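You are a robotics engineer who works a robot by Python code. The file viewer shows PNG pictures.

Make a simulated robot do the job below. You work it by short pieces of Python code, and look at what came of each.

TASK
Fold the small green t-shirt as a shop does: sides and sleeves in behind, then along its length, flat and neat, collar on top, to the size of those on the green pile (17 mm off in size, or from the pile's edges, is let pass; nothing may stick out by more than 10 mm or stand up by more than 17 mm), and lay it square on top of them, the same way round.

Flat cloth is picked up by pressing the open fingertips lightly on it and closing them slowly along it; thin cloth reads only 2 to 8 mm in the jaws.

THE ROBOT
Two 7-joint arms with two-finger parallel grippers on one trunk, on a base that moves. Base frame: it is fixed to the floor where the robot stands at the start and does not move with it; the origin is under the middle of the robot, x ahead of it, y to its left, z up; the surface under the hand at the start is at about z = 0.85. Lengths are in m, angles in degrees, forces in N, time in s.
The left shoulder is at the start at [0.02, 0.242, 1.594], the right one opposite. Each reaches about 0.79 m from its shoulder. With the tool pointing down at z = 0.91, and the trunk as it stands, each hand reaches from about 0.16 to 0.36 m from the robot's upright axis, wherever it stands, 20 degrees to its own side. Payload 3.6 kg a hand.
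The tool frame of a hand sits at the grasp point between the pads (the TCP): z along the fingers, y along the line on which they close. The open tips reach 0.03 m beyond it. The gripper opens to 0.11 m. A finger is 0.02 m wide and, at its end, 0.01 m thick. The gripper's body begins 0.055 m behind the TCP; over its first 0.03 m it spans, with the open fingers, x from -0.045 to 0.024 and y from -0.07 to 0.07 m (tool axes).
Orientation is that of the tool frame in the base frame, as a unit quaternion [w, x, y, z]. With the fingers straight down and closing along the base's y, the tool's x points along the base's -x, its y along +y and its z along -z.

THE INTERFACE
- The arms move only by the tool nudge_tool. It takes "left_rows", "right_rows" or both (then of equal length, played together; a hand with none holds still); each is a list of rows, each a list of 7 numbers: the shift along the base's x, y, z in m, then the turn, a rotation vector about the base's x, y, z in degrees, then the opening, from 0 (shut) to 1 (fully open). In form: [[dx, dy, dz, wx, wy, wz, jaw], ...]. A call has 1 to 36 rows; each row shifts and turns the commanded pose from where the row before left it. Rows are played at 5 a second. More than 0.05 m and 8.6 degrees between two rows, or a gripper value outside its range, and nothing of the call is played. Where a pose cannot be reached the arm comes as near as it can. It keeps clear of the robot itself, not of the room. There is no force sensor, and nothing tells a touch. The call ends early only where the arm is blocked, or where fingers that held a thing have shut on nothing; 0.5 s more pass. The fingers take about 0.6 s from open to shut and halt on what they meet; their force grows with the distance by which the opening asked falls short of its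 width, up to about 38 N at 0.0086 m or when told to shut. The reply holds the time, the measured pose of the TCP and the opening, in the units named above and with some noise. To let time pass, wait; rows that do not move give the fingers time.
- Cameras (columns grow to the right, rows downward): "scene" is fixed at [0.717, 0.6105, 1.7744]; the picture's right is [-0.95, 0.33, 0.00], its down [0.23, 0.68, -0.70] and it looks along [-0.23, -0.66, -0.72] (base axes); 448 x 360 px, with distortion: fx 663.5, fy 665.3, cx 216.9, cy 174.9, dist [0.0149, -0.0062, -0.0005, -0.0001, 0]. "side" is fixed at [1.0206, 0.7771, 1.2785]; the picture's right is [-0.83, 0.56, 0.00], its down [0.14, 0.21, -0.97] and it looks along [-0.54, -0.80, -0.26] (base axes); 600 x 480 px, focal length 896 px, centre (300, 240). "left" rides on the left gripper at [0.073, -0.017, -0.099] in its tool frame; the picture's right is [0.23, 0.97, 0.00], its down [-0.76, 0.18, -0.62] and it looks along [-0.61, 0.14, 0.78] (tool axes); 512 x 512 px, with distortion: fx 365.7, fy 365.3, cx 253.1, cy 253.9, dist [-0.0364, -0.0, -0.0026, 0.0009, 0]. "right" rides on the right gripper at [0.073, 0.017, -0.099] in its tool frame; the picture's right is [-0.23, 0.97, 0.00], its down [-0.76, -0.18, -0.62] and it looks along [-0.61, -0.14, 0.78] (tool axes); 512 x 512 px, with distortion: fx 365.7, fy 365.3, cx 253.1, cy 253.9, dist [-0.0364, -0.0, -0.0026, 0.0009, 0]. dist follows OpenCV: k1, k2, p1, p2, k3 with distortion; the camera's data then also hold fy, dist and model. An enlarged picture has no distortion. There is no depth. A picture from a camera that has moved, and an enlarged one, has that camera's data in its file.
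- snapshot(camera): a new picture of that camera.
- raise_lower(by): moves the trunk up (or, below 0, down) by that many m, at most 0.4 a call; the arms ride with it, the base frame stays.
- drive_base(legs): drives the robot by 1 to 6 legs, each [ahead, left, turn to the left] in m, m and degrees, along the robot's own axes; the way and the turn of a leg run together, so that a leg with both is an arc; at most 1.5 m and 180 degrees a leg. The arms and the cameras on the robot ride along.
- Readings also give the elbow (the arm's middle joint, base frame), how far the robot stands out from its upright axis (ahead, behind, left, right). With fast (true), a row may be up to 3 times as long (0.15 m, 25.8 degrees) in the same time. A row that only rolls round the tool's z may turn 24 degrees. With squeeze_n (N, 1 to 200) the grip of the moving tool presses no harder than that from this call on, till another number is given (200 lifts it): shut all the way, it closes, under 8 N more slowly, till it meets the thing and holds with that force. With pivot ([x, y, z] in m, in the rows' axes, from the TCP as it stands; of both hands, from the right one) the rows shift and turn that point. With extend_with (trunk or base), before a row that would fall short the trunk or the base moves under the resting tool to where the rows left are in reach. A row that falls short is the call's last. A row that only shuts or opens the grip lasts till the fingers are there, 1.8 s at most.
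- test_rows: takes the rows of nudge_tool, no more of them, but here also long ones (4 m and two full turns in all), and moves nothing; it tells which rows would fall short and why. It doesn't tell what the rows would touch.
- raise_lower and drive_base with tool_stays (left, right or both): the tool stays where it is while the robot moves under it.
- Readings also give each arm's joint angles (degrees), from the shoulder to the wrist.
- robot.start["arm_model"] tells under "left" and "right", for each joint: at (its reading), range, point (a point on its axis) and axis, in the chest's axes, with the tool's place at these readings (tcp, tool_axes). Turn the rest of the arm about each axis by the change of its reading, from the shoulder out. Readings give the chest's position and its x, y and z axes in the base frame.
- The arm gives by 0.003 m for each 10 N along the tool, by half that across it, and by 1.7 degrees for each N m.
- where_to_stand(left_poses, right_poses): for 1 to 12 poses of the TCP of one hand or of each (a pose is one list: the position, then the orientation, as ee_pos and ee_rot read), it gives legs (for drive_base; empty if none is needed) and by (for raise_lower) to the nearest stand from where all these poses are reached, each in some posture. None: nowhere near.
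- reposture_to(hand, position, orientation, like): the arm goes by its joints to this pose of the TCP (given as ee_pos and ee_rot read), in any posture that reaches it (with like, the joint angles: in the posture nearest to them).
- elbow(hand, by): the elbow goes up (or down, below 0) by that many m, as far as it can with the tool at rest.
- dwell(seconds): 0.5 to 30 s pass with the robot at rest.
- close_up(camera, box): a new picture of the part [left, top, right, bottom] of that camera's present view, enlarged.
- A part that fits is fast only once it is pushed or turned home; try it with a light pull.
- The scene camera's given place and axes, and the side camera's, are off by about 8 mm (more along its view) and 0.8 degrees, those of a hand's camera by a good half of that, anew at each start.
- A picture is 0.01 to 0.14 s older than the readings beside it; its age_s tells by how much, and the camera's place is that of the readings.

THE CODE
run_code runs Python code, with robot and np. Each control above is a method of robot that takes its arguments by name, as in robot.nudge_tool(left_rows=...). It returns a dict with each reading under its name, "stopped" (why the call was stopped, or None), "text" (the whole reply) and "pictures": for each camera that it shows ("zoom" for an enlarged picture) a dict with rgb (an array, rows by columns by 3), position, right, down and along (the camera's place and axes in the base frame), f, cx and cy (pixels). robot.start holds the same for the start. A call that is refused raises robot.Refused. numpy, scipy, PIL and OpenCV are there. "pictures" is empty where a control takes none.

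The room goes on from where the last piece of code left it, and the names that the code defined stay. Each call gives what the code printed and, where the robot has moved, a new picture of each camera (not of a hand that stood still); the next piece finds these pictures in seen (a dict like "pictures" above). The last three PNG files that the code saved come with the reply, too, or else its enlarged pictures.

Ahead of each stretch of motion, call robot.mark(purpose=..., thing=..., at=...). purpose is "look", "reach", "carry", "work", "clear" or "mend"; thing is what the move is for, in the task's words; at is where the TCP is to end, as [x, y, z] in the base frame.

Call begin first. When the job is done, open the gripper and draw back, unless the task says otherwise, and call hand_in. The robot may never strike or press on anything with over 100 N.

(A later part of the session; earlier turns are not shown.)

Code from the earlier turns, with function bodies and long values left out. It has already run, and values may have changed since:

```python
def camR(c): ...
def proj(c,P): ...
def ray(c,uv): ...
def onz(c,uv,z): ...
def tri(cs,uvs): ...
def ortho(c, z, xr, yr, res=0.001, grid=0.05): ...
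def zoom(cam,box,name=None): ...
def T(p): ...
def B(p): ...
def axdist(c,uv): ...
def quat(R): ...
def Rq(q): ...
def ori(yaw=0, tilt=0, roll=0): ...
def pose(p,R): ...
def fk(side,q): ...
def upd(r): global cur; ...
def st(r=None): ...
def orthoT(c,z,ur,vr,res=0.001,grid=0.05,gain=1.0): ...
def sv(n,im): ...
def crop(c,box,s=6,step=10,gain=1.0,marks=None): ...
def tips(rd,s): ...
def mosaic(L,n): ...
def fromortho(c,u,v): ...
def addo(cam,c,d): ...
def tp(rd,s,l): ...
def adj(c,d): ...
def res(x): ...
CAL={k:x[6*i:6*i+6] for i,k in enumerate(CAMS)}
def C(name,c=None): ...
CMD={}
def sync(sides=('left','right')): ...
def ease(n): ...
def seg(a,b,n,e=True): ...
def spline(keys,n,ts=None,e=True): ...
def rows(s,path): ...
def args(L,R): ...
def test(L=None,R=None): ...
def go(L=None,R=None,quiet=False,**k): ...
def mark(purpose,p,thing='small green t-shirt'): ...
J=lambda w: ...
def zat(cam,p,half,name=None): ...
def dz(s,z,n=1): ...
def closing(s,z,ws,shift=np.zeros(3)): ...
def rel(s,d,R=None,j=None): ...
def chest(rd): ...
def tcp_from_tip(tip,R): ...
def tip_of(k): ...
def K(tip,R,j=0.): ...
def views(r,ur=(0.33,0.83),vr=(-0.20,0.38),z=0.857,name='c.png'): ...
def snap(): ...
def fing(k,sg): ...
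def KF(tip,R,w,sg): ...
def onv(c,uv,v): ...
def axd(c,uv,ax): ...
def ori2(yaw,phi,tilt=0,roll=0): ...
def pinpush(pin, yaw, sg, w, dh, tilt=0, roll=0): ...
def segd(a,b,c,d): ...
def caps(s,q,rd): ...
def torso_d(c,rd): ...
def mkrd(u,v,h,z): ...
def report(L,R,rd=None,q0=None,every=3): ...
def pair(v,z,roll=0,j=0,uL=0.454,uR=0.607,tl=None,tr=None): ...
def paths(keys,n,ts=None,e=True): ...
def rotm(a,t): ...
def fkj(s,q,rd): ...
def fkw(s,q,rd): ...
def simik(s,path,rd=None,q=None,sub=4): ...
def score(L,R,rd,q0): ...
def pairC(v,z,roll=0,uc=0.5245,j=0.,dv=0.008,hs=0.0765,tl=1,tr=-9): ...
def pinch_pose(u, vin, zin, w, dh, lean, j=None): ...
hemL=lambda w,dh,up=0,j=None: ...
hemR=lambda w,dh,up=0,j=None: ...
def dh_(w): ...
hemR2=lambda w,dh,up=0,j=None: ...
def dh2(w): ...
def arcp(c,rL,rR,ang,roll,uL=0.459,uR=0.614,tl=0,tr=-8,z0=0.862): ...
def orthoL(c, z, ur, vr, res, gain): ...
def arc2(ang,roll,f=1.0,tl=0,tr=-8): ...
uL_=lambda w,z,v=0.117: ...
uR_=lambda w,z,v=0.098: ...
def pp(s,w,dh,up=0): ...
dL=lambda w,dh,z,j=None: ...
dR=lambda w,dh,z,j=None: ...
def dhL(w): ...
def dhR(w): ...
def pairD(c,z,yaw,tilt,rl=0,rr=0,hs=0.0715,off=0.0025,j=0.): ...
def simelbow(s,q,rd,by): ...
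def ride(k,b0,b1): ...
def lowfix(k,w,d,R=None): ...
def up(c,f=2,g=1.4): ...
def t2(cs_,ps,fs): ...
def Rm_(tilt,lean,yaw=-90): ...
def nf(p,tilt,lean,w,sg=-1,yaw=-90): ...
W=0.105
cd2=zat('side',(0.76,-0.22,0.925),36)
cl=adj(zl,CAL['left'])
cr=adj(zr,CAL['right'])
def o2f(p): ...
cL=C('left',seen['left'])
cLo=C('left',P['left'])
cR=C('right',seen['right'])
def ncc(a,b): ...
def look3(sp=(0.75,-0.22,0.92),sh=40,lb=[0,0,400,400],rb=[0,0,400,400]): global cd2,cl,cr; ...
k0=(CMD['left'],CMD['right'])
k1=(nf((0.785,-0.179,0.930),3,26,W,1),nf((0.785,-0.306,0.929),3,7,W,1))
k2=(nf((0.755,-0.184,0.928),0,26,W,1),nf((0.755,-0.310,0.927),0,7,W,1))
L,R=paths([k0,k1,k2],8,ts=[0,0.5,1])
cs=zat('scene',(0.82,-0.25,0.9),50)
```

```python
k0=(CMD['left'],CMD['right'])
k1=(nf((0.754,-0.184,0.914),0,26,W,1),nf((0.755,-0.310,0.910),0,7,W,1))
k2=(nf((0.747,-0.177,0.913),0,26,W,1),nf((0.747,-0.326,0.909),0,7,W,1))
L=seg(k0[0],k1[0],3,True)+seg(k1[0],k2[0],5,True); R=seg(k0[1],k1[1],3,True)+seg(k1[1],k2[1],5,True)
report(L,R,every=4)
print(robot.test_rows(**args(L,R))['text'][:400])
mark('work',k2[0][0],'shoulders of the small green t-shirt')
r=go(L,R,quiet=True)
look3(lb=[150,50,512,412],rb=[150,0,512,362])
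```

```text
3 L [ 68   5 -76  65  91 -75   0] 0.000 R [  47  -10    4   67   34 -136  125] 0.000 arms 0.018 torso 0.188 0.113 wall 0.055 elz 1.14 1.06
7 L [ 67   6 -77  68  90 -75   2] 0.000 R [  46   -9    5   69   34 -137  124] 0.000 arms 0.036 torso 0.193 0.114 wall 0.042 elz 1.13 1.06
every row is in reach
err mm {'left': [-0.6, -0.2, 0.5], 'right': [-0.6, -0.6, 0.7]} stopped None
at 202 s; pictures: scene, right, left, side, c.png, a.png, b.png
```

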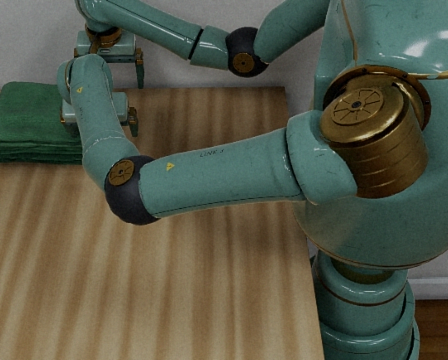

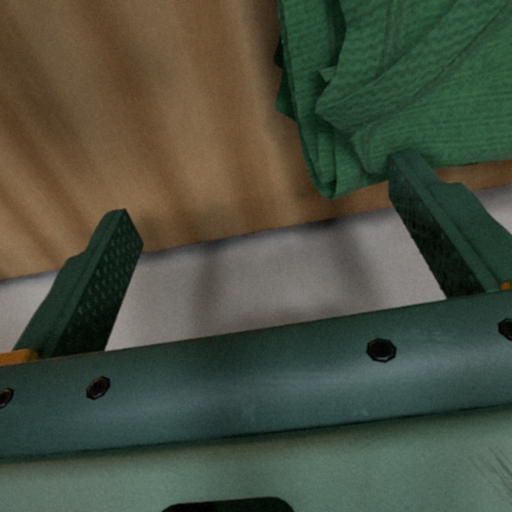

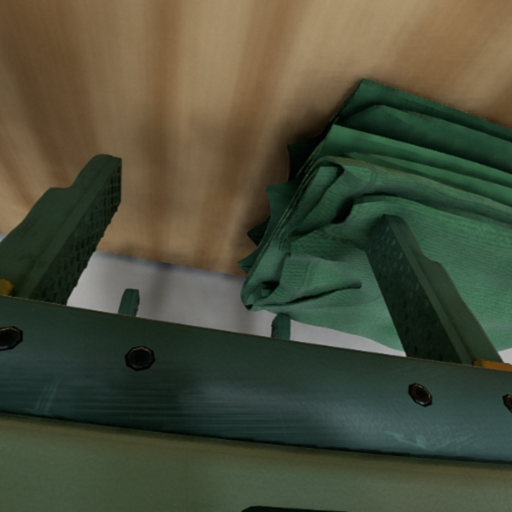

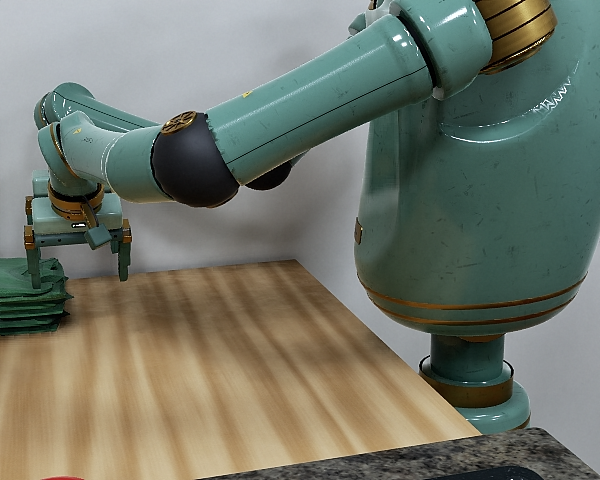

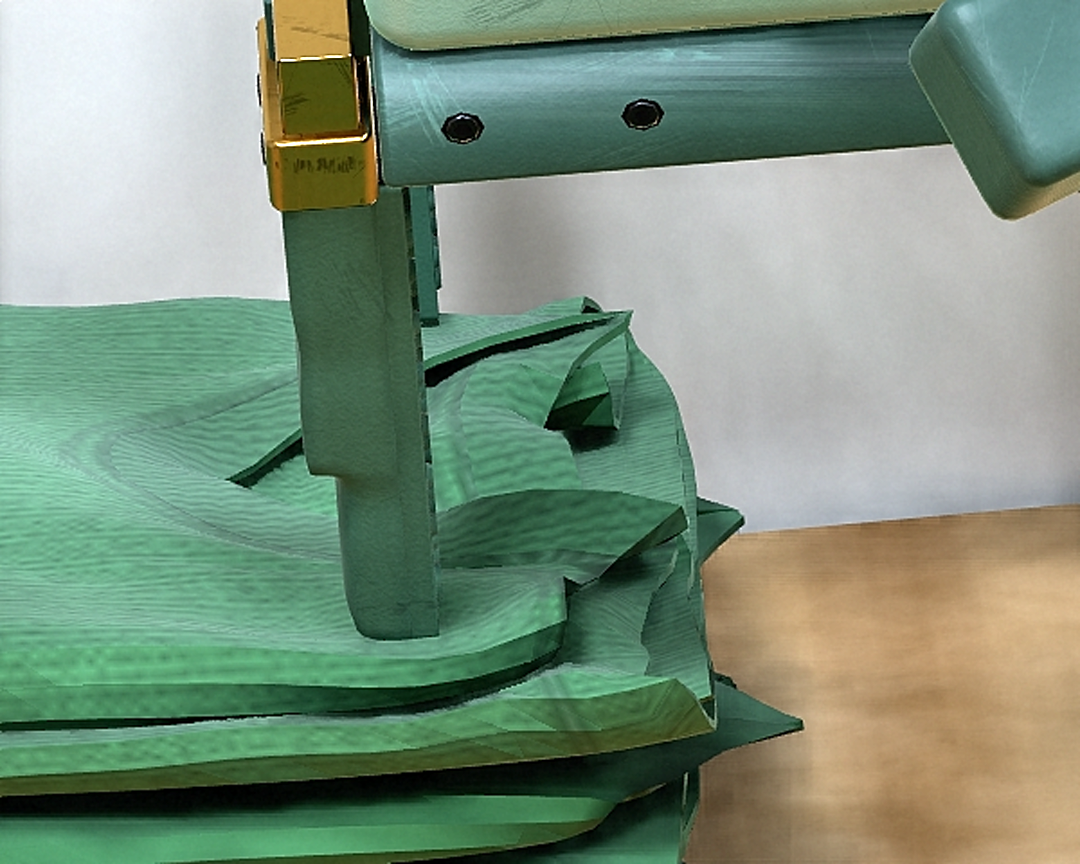

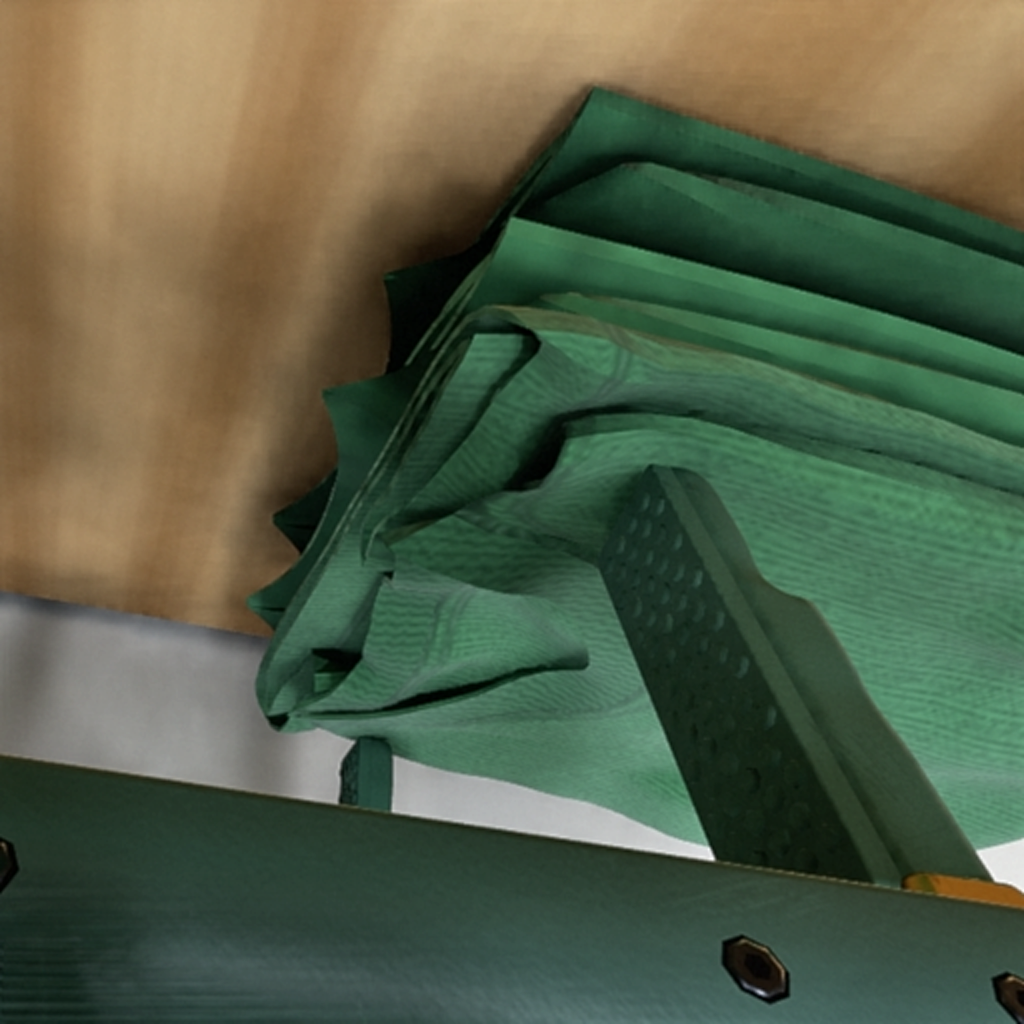

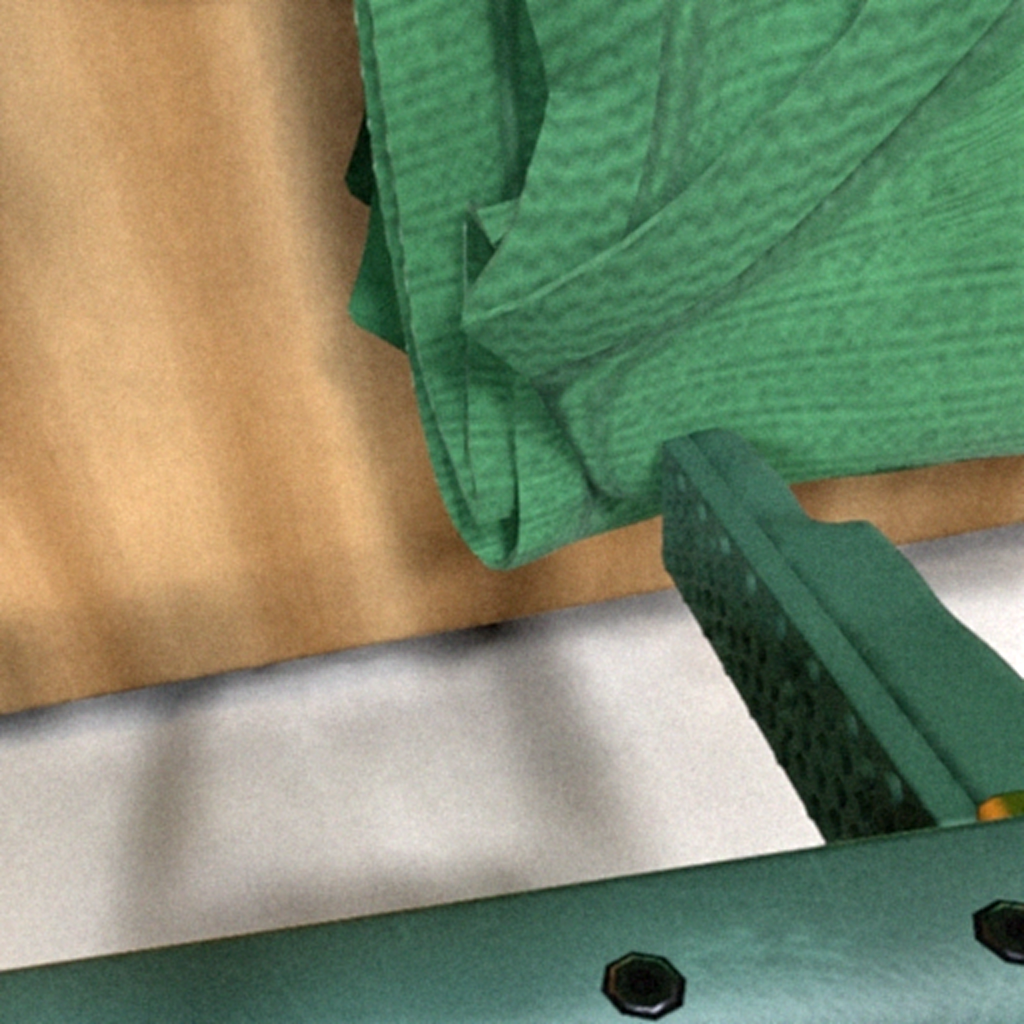

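```python
cs=zat('scene',(0.82,-0.25,0.9),50); sv('a.png',up(cs,2.5,1.8))
print('R rib tip',t2([cr,cd2],[(463,325),(633,312)],[2,1.8]), t2([cr,cl],[(463,325),(298,716)],[2,2]))
print('L rib tip',t2([cl,cd2],[(377,540),(682,508)],[2,1.8]))
print('L peak',t2([cl,cd2],[(535,490),(565,578)],[2,1.8]))
print('L hem corner',t2([cl,cd2],[(495,310),(712,727)],[2,1.8]))
print('R hem corner',t2([cr,cd2],[(510,570),(585,298)],[2,1.8]))
print('pile tip',t2([cl,cd2],[(324,391),(803,722)],[2,1.8]))
print('pile R tip',t2([cr,cd2],[(350,315),(745,520)],[2,1.8]))
print('neck V',t2([cl,cd2],[(588,665),(227,480)],[2,1.8]))
sv('b.png',orthoL(cs,0.912,(0.68,0.96),(-0.38,-0.12),0.0003,1.8))
sv('c.png',orthoL(C('right',seen['right']),0.910,(0.68,0.90),(-0.38,-0.16),0.00025,1.8))
```

```text
R rib tip (array([ 0.7224, -0.2909,  0.9157]), array([0.0004, 0.0004])) (array([ 0.7223, -0.2914,  0.9146]), array([0.0002, 0.0002]))
L rib tip (array([ 0.7181, -0.2048,  0.9109]), array([0.002, 0.002]))
L peak (array([ 0.7342, -0.1763,  0.9124]), array([0.0009, 0.0009]))
L hem corner (array([ 0.7184, -0.1546,  0.8984]), array([0.0003, 0.0003]))
R hem corner (array([ 0.7273, -0.3356,  0.9059]), array([0.0014, 0.0014]))
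pile tip (array([ 0.7054, -0.202 ,  0.8824]), array([0.0012, 0.0012]))
pile R tip (array([ 0.7095, -0.3017,  0.8814]), array([0.0003, 0.0003]))
neck V (array([ 0.7761, -0.2412,  0.9105]), array([0.0006, 0.0006]))
at 202 s; pictures: a.png, b.png, c.png
```

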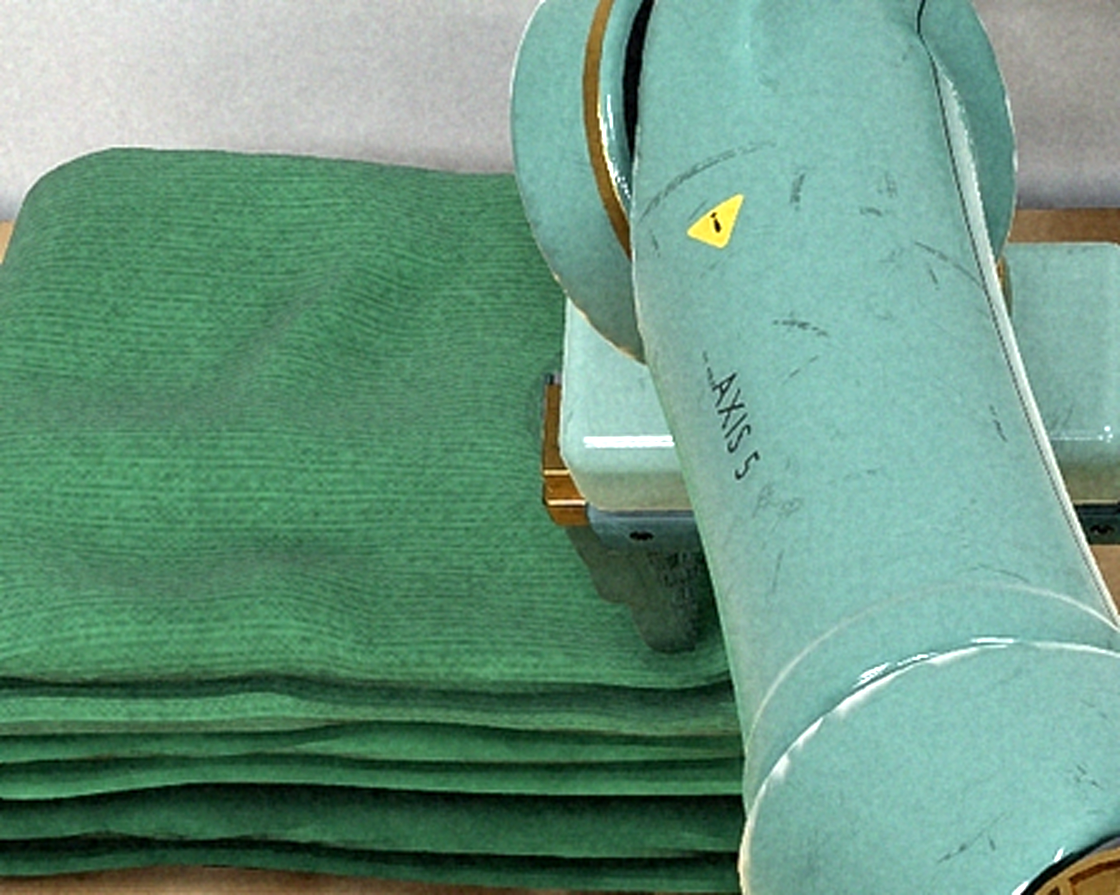

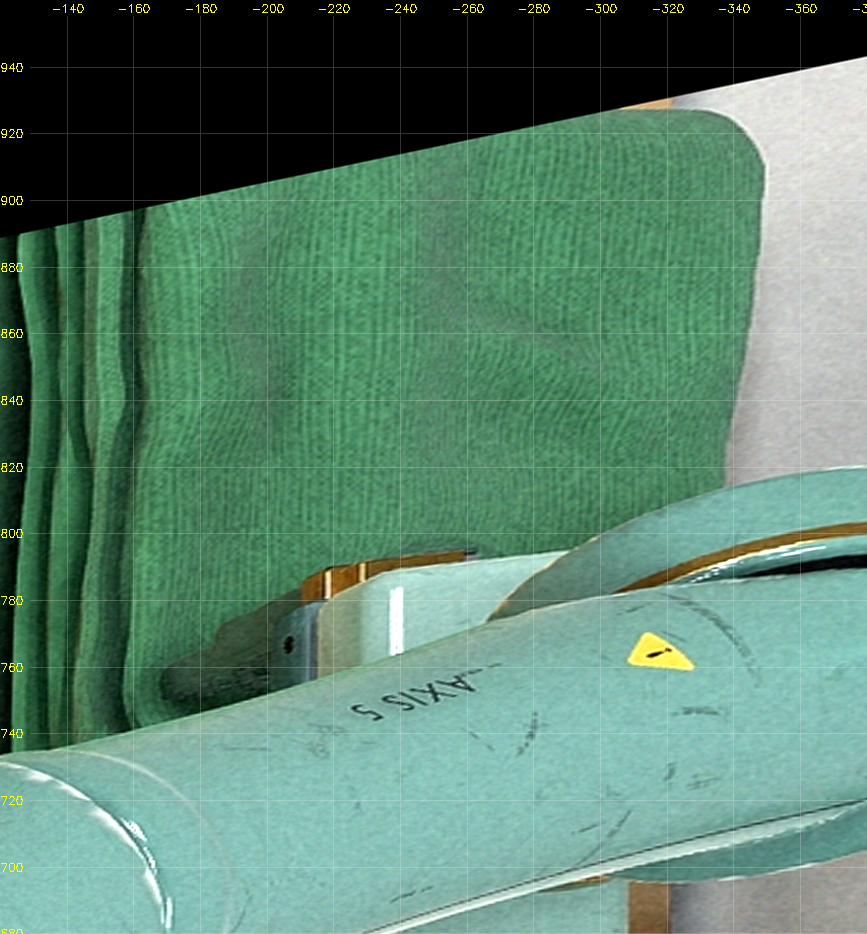

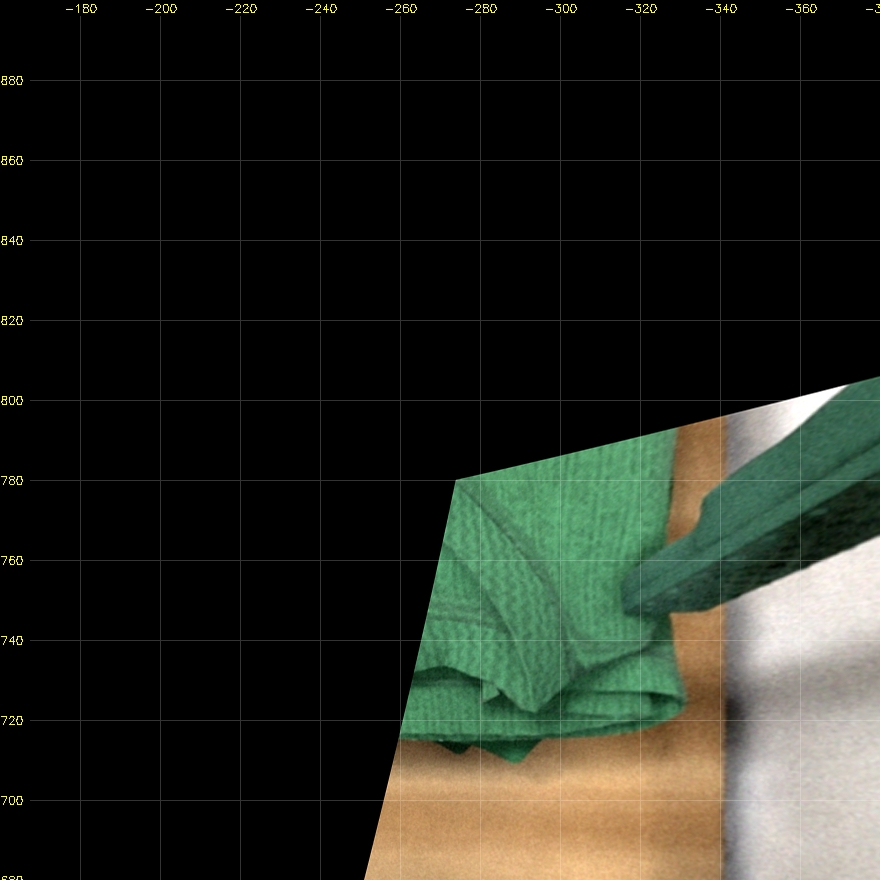

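```python
cd3=zat('side',(0.75,-0.19,0.89),36); sv('a.png',up(cd3,2,1.7))
cl3=adj(zoom('left',[240,60,440,260]),CAL['left']); sv('b.png',up(cl3,2,1.4))
z=zoom('scene',[0,70,70,126]); cs4=adj(z,CAL['scene']); z=zoom('scene',[0,115,70,171]); cs5=adj(z,CAL['scene'])
sv('c.png',np.vstack([up(cs4,1.8,1.8),up(cs5,1.8,1.8)]))
```

```text
at 202 s; pictures: a.png, b.png, c.png
```

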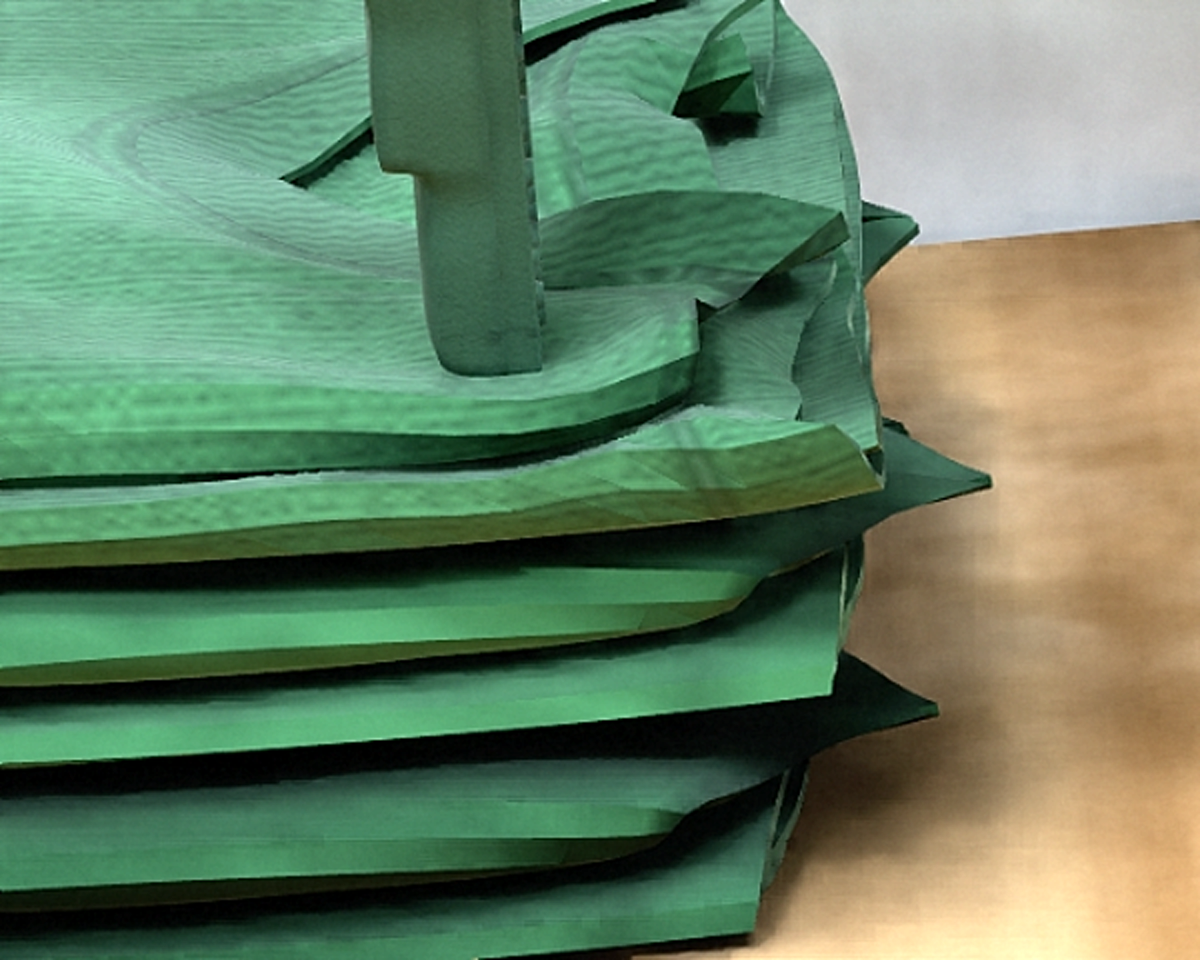

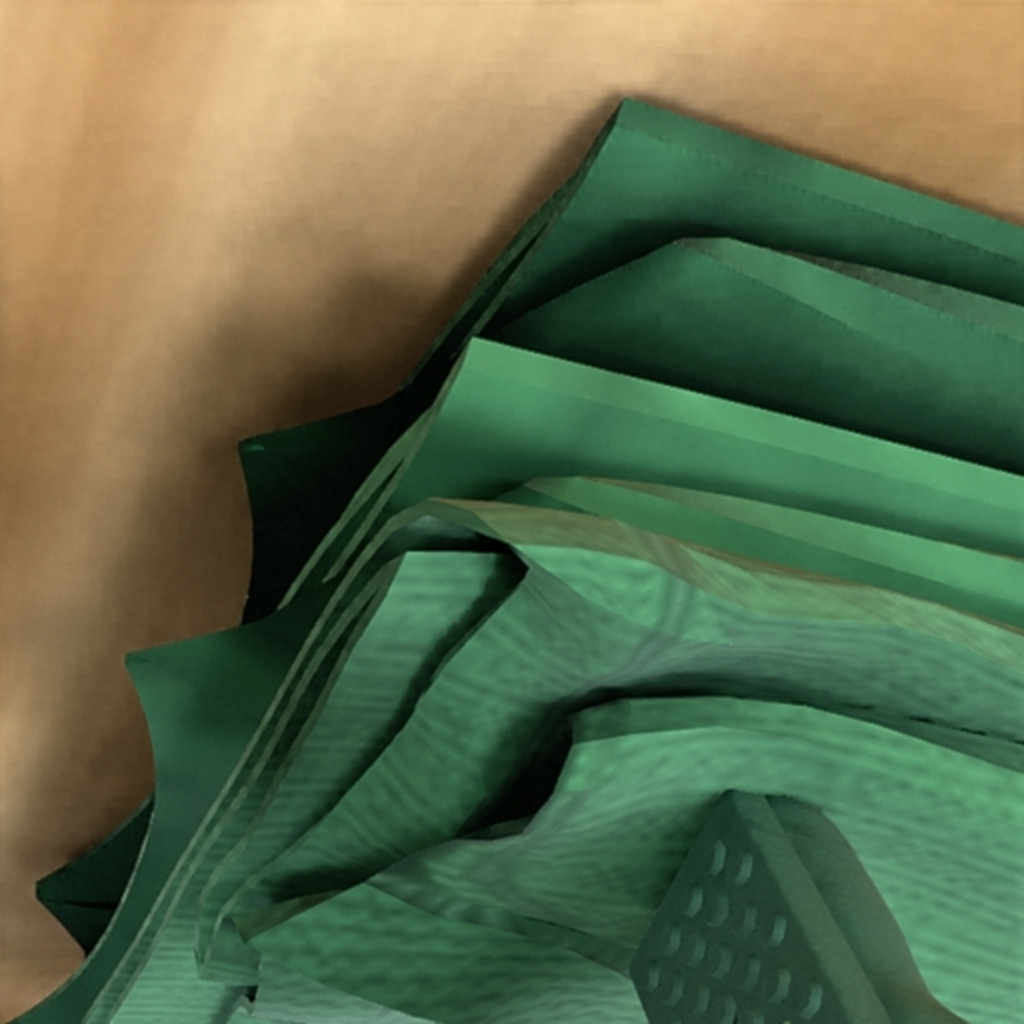

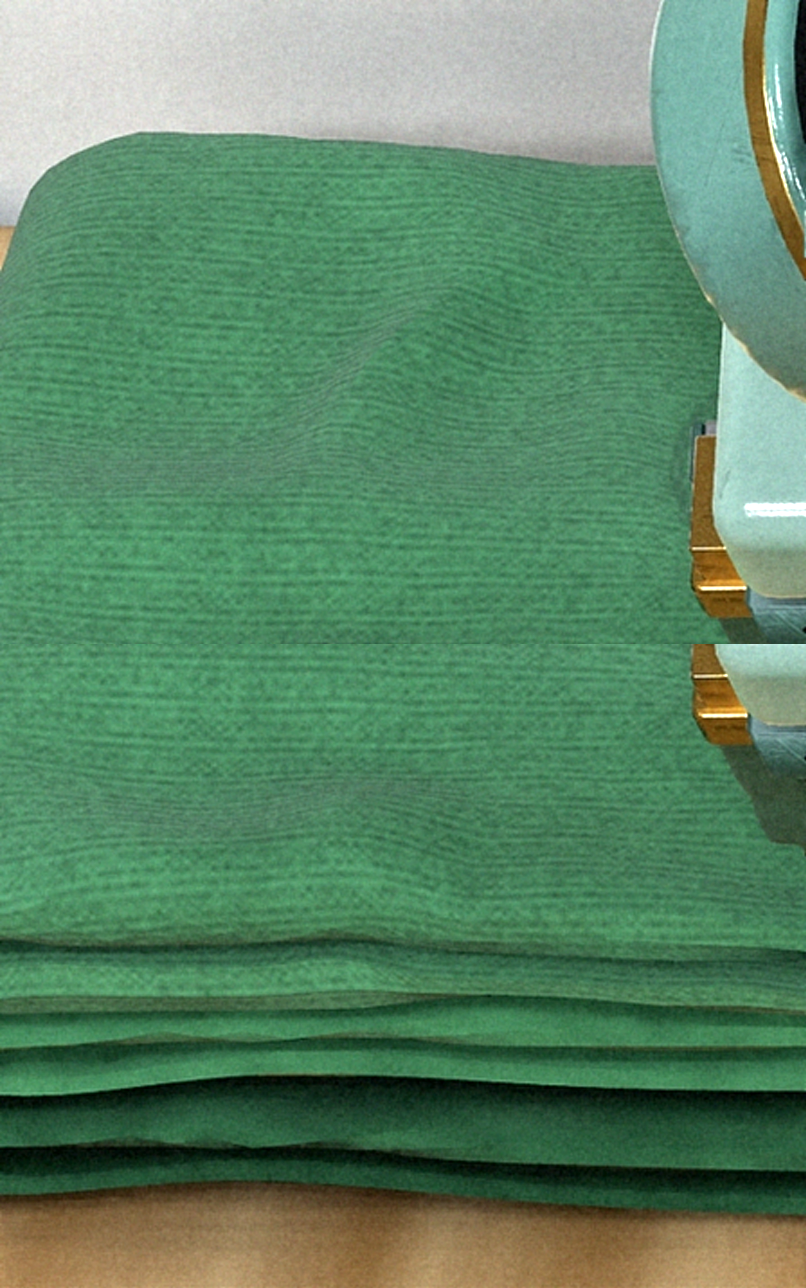

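```python
print('top pile hem corner',t2([cl3,cd3],[(470,337),(831,694)],[2,2]))
print('bottom hem corner',t2([cl3,cd3],[(625,98),(755,932)],[2,2]))
print('packet hem corner',t2([cl3,cd3],[(460,503),(880,487)],[2,2]))
print('packet hem corner top',t2([cl3,cd3],[(512,545),(835,426)],[2,2]))
print('packet shoulder',t2([cl3,cd3],[(575,742),(697,350)],[2,2]))
print('top tip',t2([cl3,cd3],[(126,655),(991,480)],[2,2]))
print('bottom tip',t2([cl3,cd3],[(240,442),(938,708)],[2,2]))
sv('a.png',up({'rgb':cLo['rgb'][0:130,320:470]},7,1.3)); sv('b.png',up({'rgb':cL['rgb'][0:130,320:470]},7,1.3))
```

```text
top pile hem corner (array([ 0.7239, -0.1602,  0.8743]), array([0.0012, 0.0012]))
bottom hem corner (array([ 0.7336, -0.1499,  0.8535]), array([0.0009, 0.0009]))
packet hem corner (array([ 0.7187, -0.1528,  0.8989]), array([0.0001, 0.0001]))
packet hem corner top (array([ 0.7218, -0.1491,  0.9063]), array([0.001, 0.001]))
packet shoulder (array([ 0.7344, -0.1652,  0.9102]), array([0.0013, 0.0013]))
top tip (array([ 0.7053, -0.2027,  0.8819]), array([0.0014, 0.0014]))
bottom tip (array([ 0.7128, -0.1915,  0.8611]), array([0.0013, 0.0013]))
at 202 s; pictures: a.png, b.png
```

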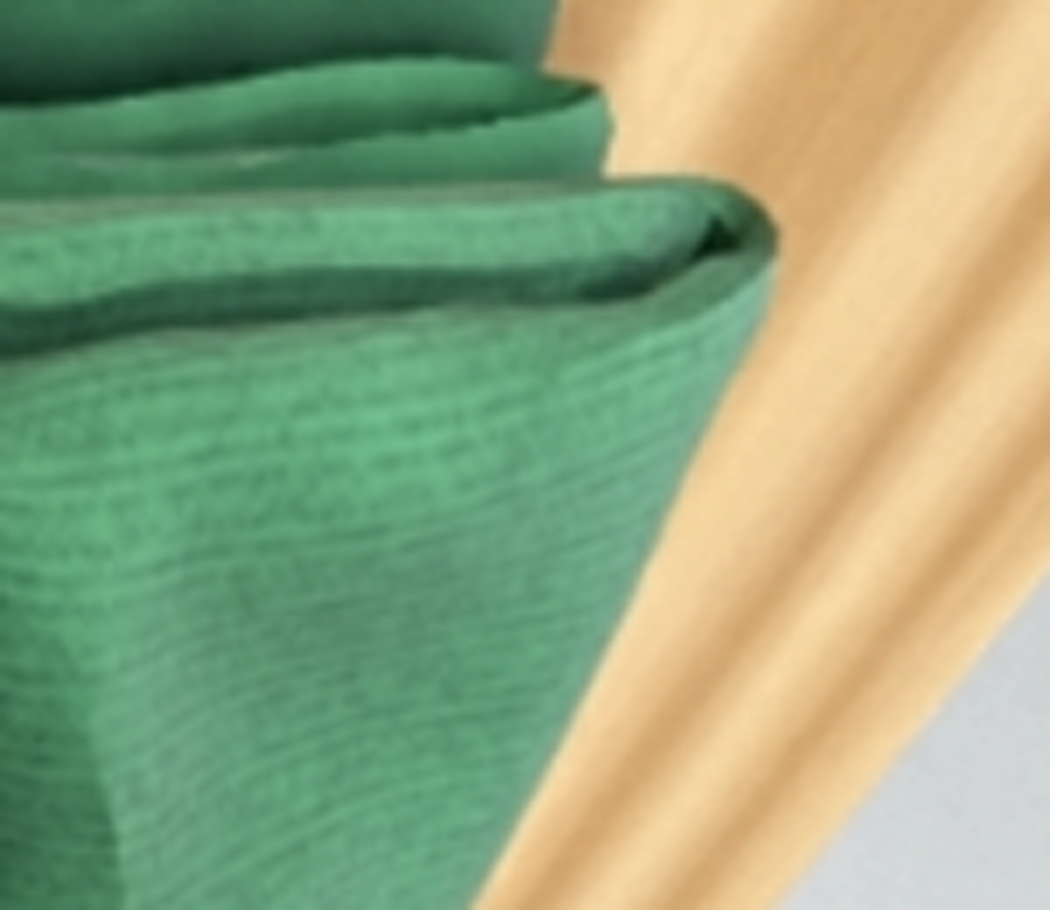

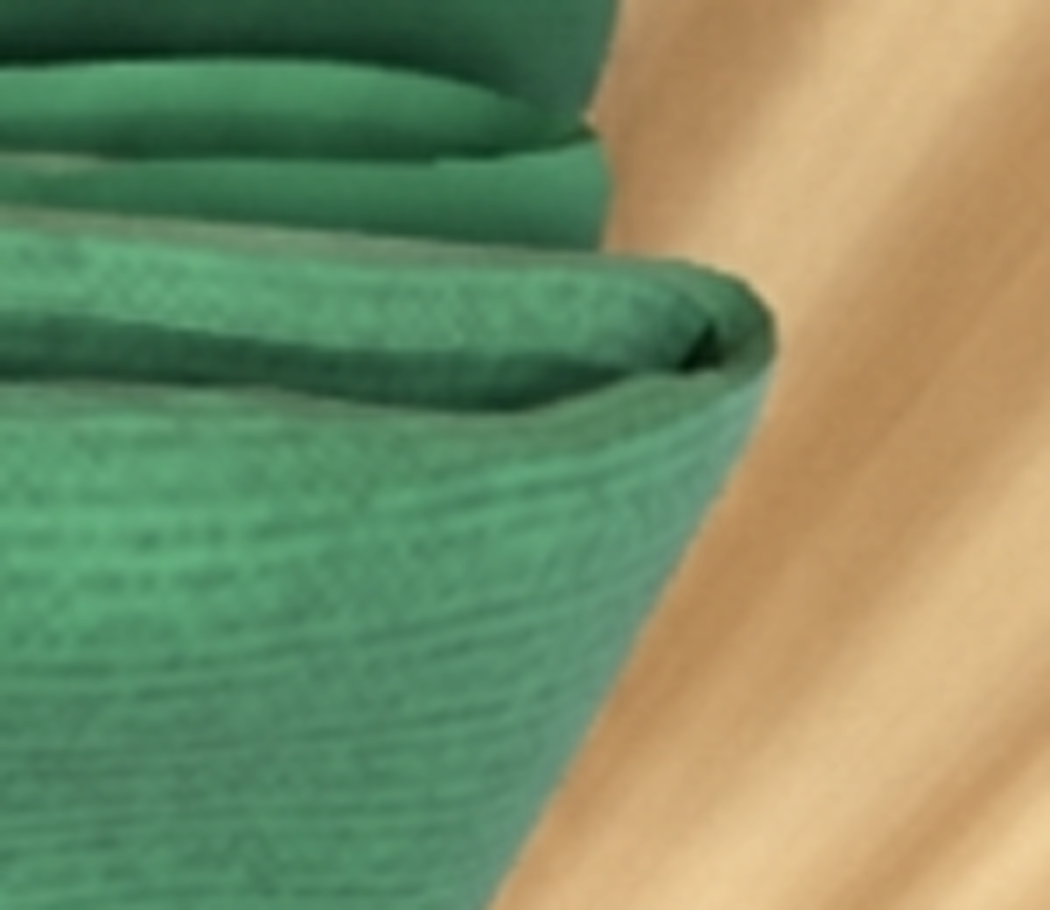

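```python
def px(p): return np.array([320+p[0]/7-0.43,p[1]/7-0.43])
print('packet fold corner',t2([cLo,cL],[px((714,218)),px((711,328))],[1,1]))
print('pile fold corner',t2([cLo,cL],[px((597,90)),px((595,132))],[1,1]))
for z in (0.900,0.905,0.91): print(z,T(np.ravel(onz(cLo,np.array([px((778,245))]),z))).round(4),T(np.ravel(onz(cL,np.array([px((776,335))]),z))).round(4))
for z in (0.874,0.878,0.882): print(z,T(np.ravel(onz(cLo,np.array([px((605,100))]),z))).round(4),T(np.ravel(onz(cL,np.array([px((600,135))]),z))).round(4))
# fold edge as seen by the right hand on the way in
for z in (0.905,0.912): print(z,[T(np.ravel(onz(cR,np.array([p]),z))).round(4) for p in [(363,10),(362,60),(361,110),(345,138),(290,160),(220,184)]])
```

```text
packet fold corner (array([ 0.922 , -0.1604,  0.8994]), array([0.0004, 0.0004]))
pile fold corner (array([ 0.917 , -0.1573,  0.8842]), array([0.0001, 0.0001]))
0.9 [ 0.9319 -0.1625  0.9   ] [ 0.9273 -0.1606  0.9   ]
0.905 [ 0.9243 -0.159   0.905 ] [ 0.9221 -0.1572  0.905 ]
0.91 [ 0.9168 -0.1556  0.91  ] [ 0.9169 -0.1537  0.91  ]
0.874 [ 0.9318 -0.1642  0.874 ] [ 0.9265 -0.1637  0.874 ]
0.878 [ 0.9267 -0.1618  0.878 ] [ 0.9231 -0.1614  0.878 ]
0.882 [ 0.9216 -0.1594  0.882 ] [ 0.9196 -0.159   0.882 ]
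0.905 [array([ 0.9307, -0.2795,  0.905 ]), array([ 0.9294, -0.3023,  0.905 ]), array([ 0.928 , -0.3292,  0.905 ]), array([ 0.9168, -0.3423,  0.905 ]), array([ 0.8807, -0.3413,  0.905 ]), array([ 0.8378, -0.3376,  0.905 ])]
0.912 [array([ 0.9261, -0.2774,  0.912 ]), array([ 0.9249, -0.2992,  0.912 ]), array([ 0.9235, -0.325 ,  0.912 ]), array([ 0.9127, -0.3376,  0.912 ]), array([ 0.8781, -0.3366,  0.912 ]), array([ 0.837 , -0.3331,  0.912 ])]
at 202 s; pictures: none, as the robot has not moved
```

```python
k0=(CMD['left'],CMD['right'])
k1=(nf((0.747,-0.177,0.9075),0,26,W,1),nf((0.747,-0.326,0.904),0,7,W,1))
k2=(nf((0.747,-0.182,0.9075),0,26,W,1),nf((0.747,-0.333,0.904),0,7,W,1))
L=seg(k0[0],k1[0],2,True)+seg(k1[0],k2[0],3,True); R=seg(k0[1],k1[1],2,True)+seg(k1[1],k2[1],3,True)
report(L,R,every=5)
mark('work',k2[0][0],'collar end of the small green t-shirt')
r=go(L,R,quiet=True)
cd3=zat('side',(0.75,-0.19,0.895),42); sv('c.png',up(cd3,2,1.7))
cl3=adj(zoom('left',[220,60,480,320]),CAL['left']); sv('a.png',up(cl3,2,1.4))
cr=adj(zoom('right',[150,0,512,362]),CAL['right']); sv('b.png',up(cr,2,1.6))
```

```text
4 L [ 67   5 -77  66  90 -74   1] 0.000 R [  46   -7    4   68   36 -136  124] 0.000 arms 0.039 torso 0.187 0.120 wall 0.035 elz 1.13 1.06
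err mm {'left': [-0.7, -0.1, 0.4], 'right': [-0.9, -0.6, 1.0]} stopped None
at 204 s; pictures: scene, right, left, side, c.png, a.png, b.png
```

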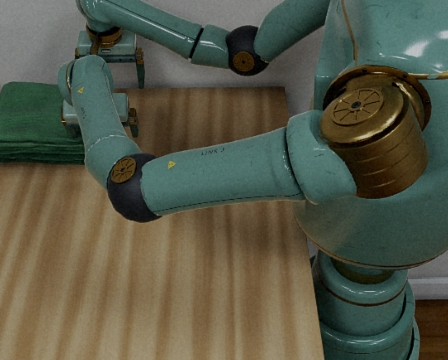

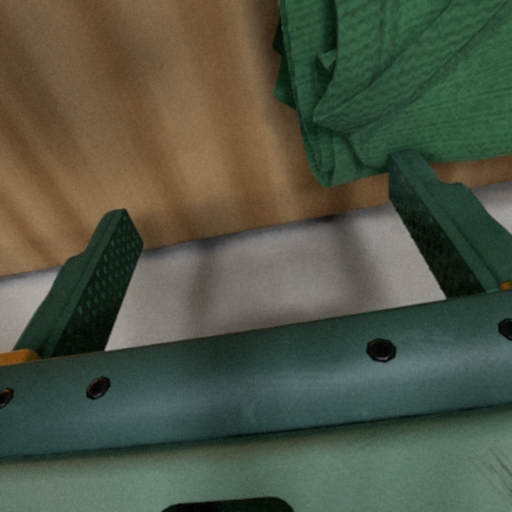

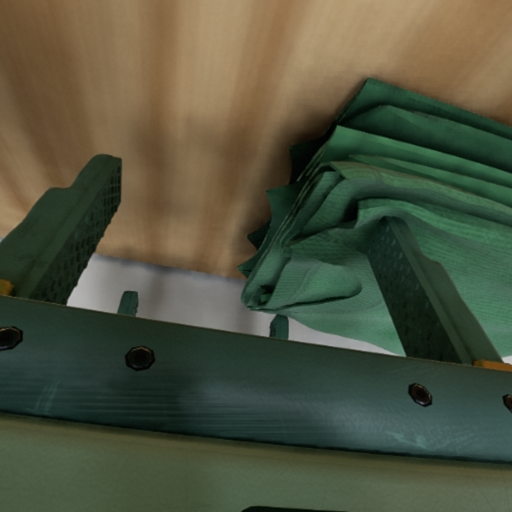

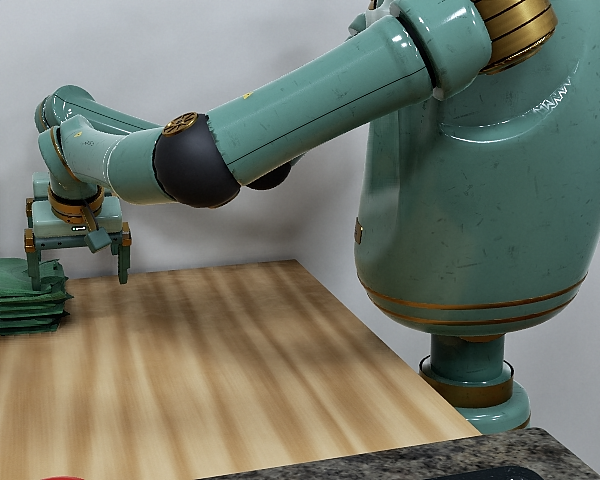

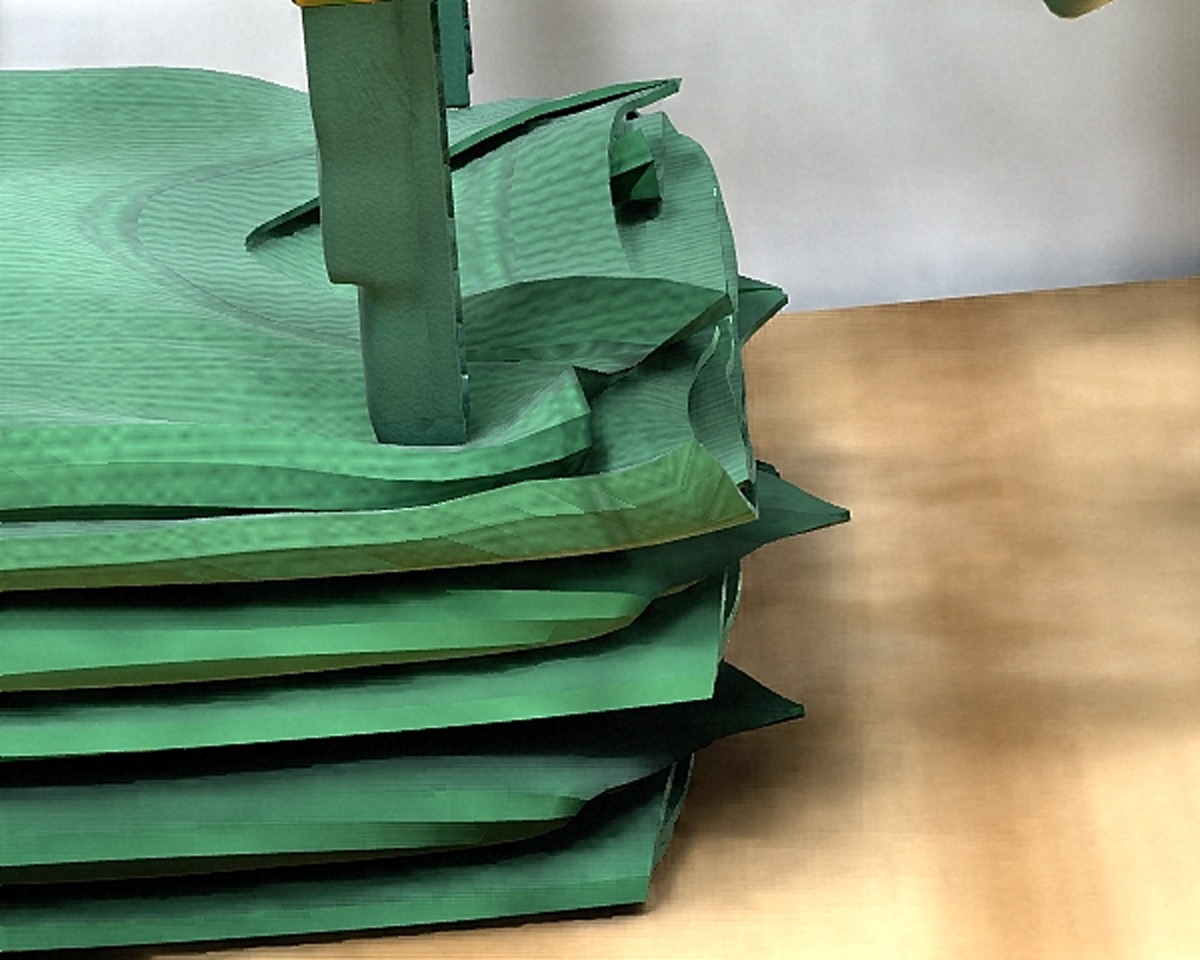

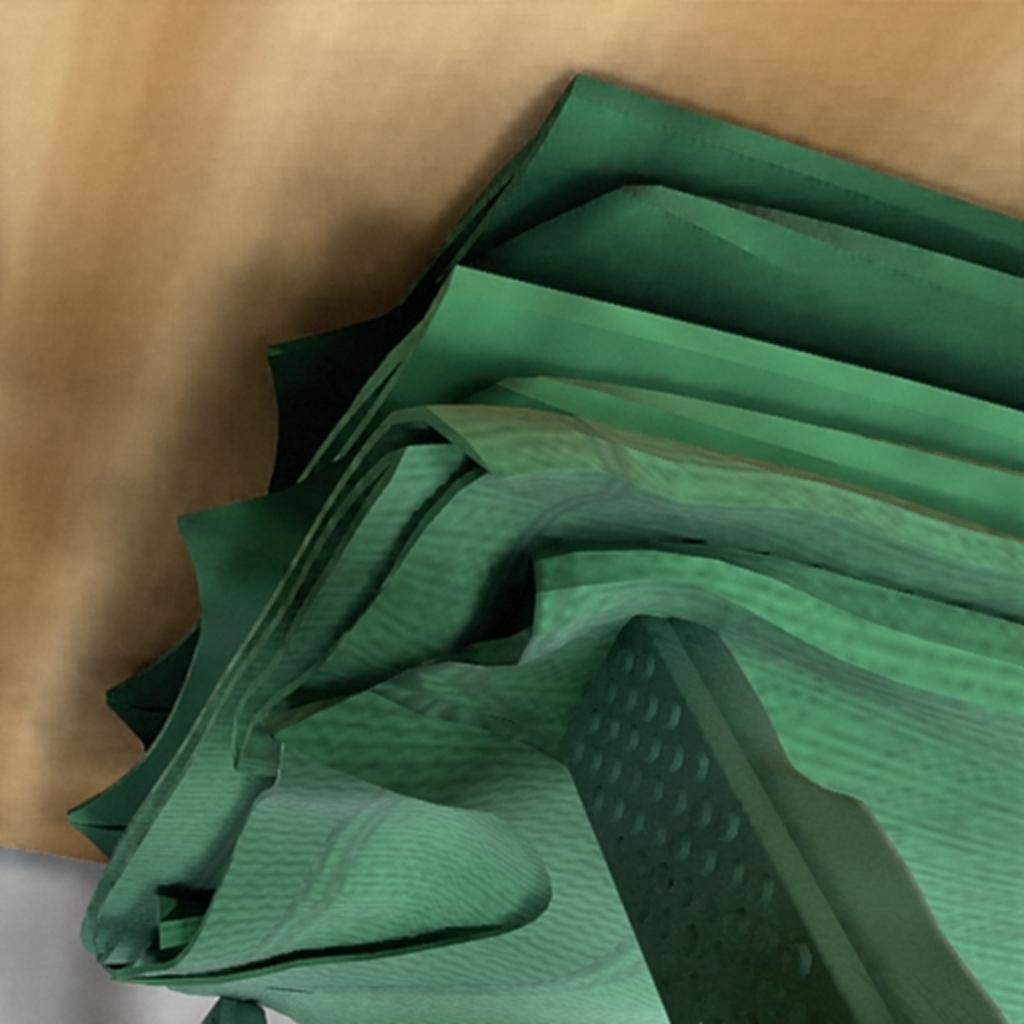

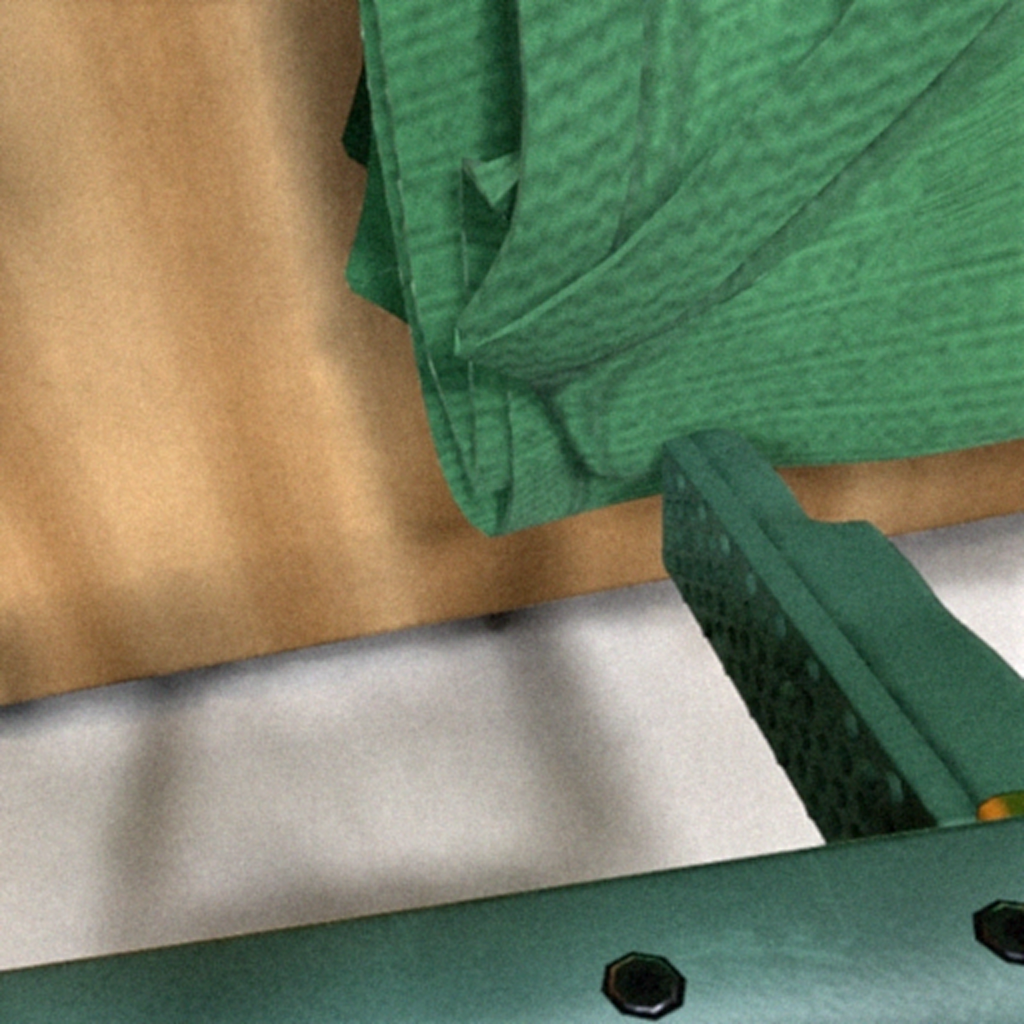

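```python
print('top pile hem corner',t2([cl3,cd3],[(455,265),(712,697)],[2,2]))
print('packet hem corner',t2([cl3,cd3],[(427,406),(757,517)],[2,2]))
print('packet hem corner top',t2([cl3,cd3],[(488,472),(695,440)],[2,2]))
print('packet shoulder',t2([cl3,cd3],[(537,590),(592,413)],[2,2]))
print('peak',t2([cl3,cd3],[(520,660),(574,367)],[2,2]))
print('L rib tip',t2([cl3,cd3],[(265,722),(730,295)],[2,2]))
print('R rib tip',t2([cr,cd3],[(456,352),(681,79)],[2,2]))
for z in (0.900,0.904,0.908): print(z,[T(np.ravel(onz(cr,np.array([p])/2,z))).round(4) for p in [(495,535),(600,510),(800,465),(1000,445)]])
print(T(np.ravel(onz(cr,np.array([(347,280)])/2,0.8814))))
```

```text
top pile hem corner (array([ 0.724 , -0.16  ,  0.8745]), array([0.0012, 0.0012]))
packet hem corner (array([ 0.718 , -0.1554,  0.8982]), array([0.0003, 0.0003]))
packet hem corner top (array([ 0.7234, -0.1524,  0.9083]), array([0.0017, 0.0017]))
packet shoulder (array([ 0.7353, -0.1675,  0.9084]), array([0.0011, 0.0011]))
peak (array([ 0.737 , -0.1751,  0.912 ]), array([0.0011, 0.0011]))
L rib tip (array([ 0.7175, -0.2007,  0.9111]), array([0.0019, 0.0019]))
R rib tip (array([ 0.7207, -0.2999,  0.913 ]), array([0.0005, 0.0005]))
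0.9 [array([ 0.7239, -0.3362,  0.9   ]), array([ 0.7393, -0.3355,  0.9   ]), array([ 0.7673, -0.3348,  0.9   ]), array([ 0.7947, -0.3383,  0.9   ])]
0.904 [array([ 0.7235, -0.3332,  0.904 ]), array([ 0.7384, -0.3326,  0.904 ]), array([ 0.7655, -0.3319,  0.904 ]), array([ 0.792 , -0.3353,  0.904 ])]
0.908 [array([ 0.723 , -0.3302,  0.908 ]), array([ 0.7374, -0.3296,  0.908 ]), array([ 0.7636, -0.329 ,  0.908 ]), array([ 0.7892, -0.3323,  0.908 ])]
[ 0.7092 -0.3016  0.8814]
at 204 s; pictures: none, as the robot has not moved
```

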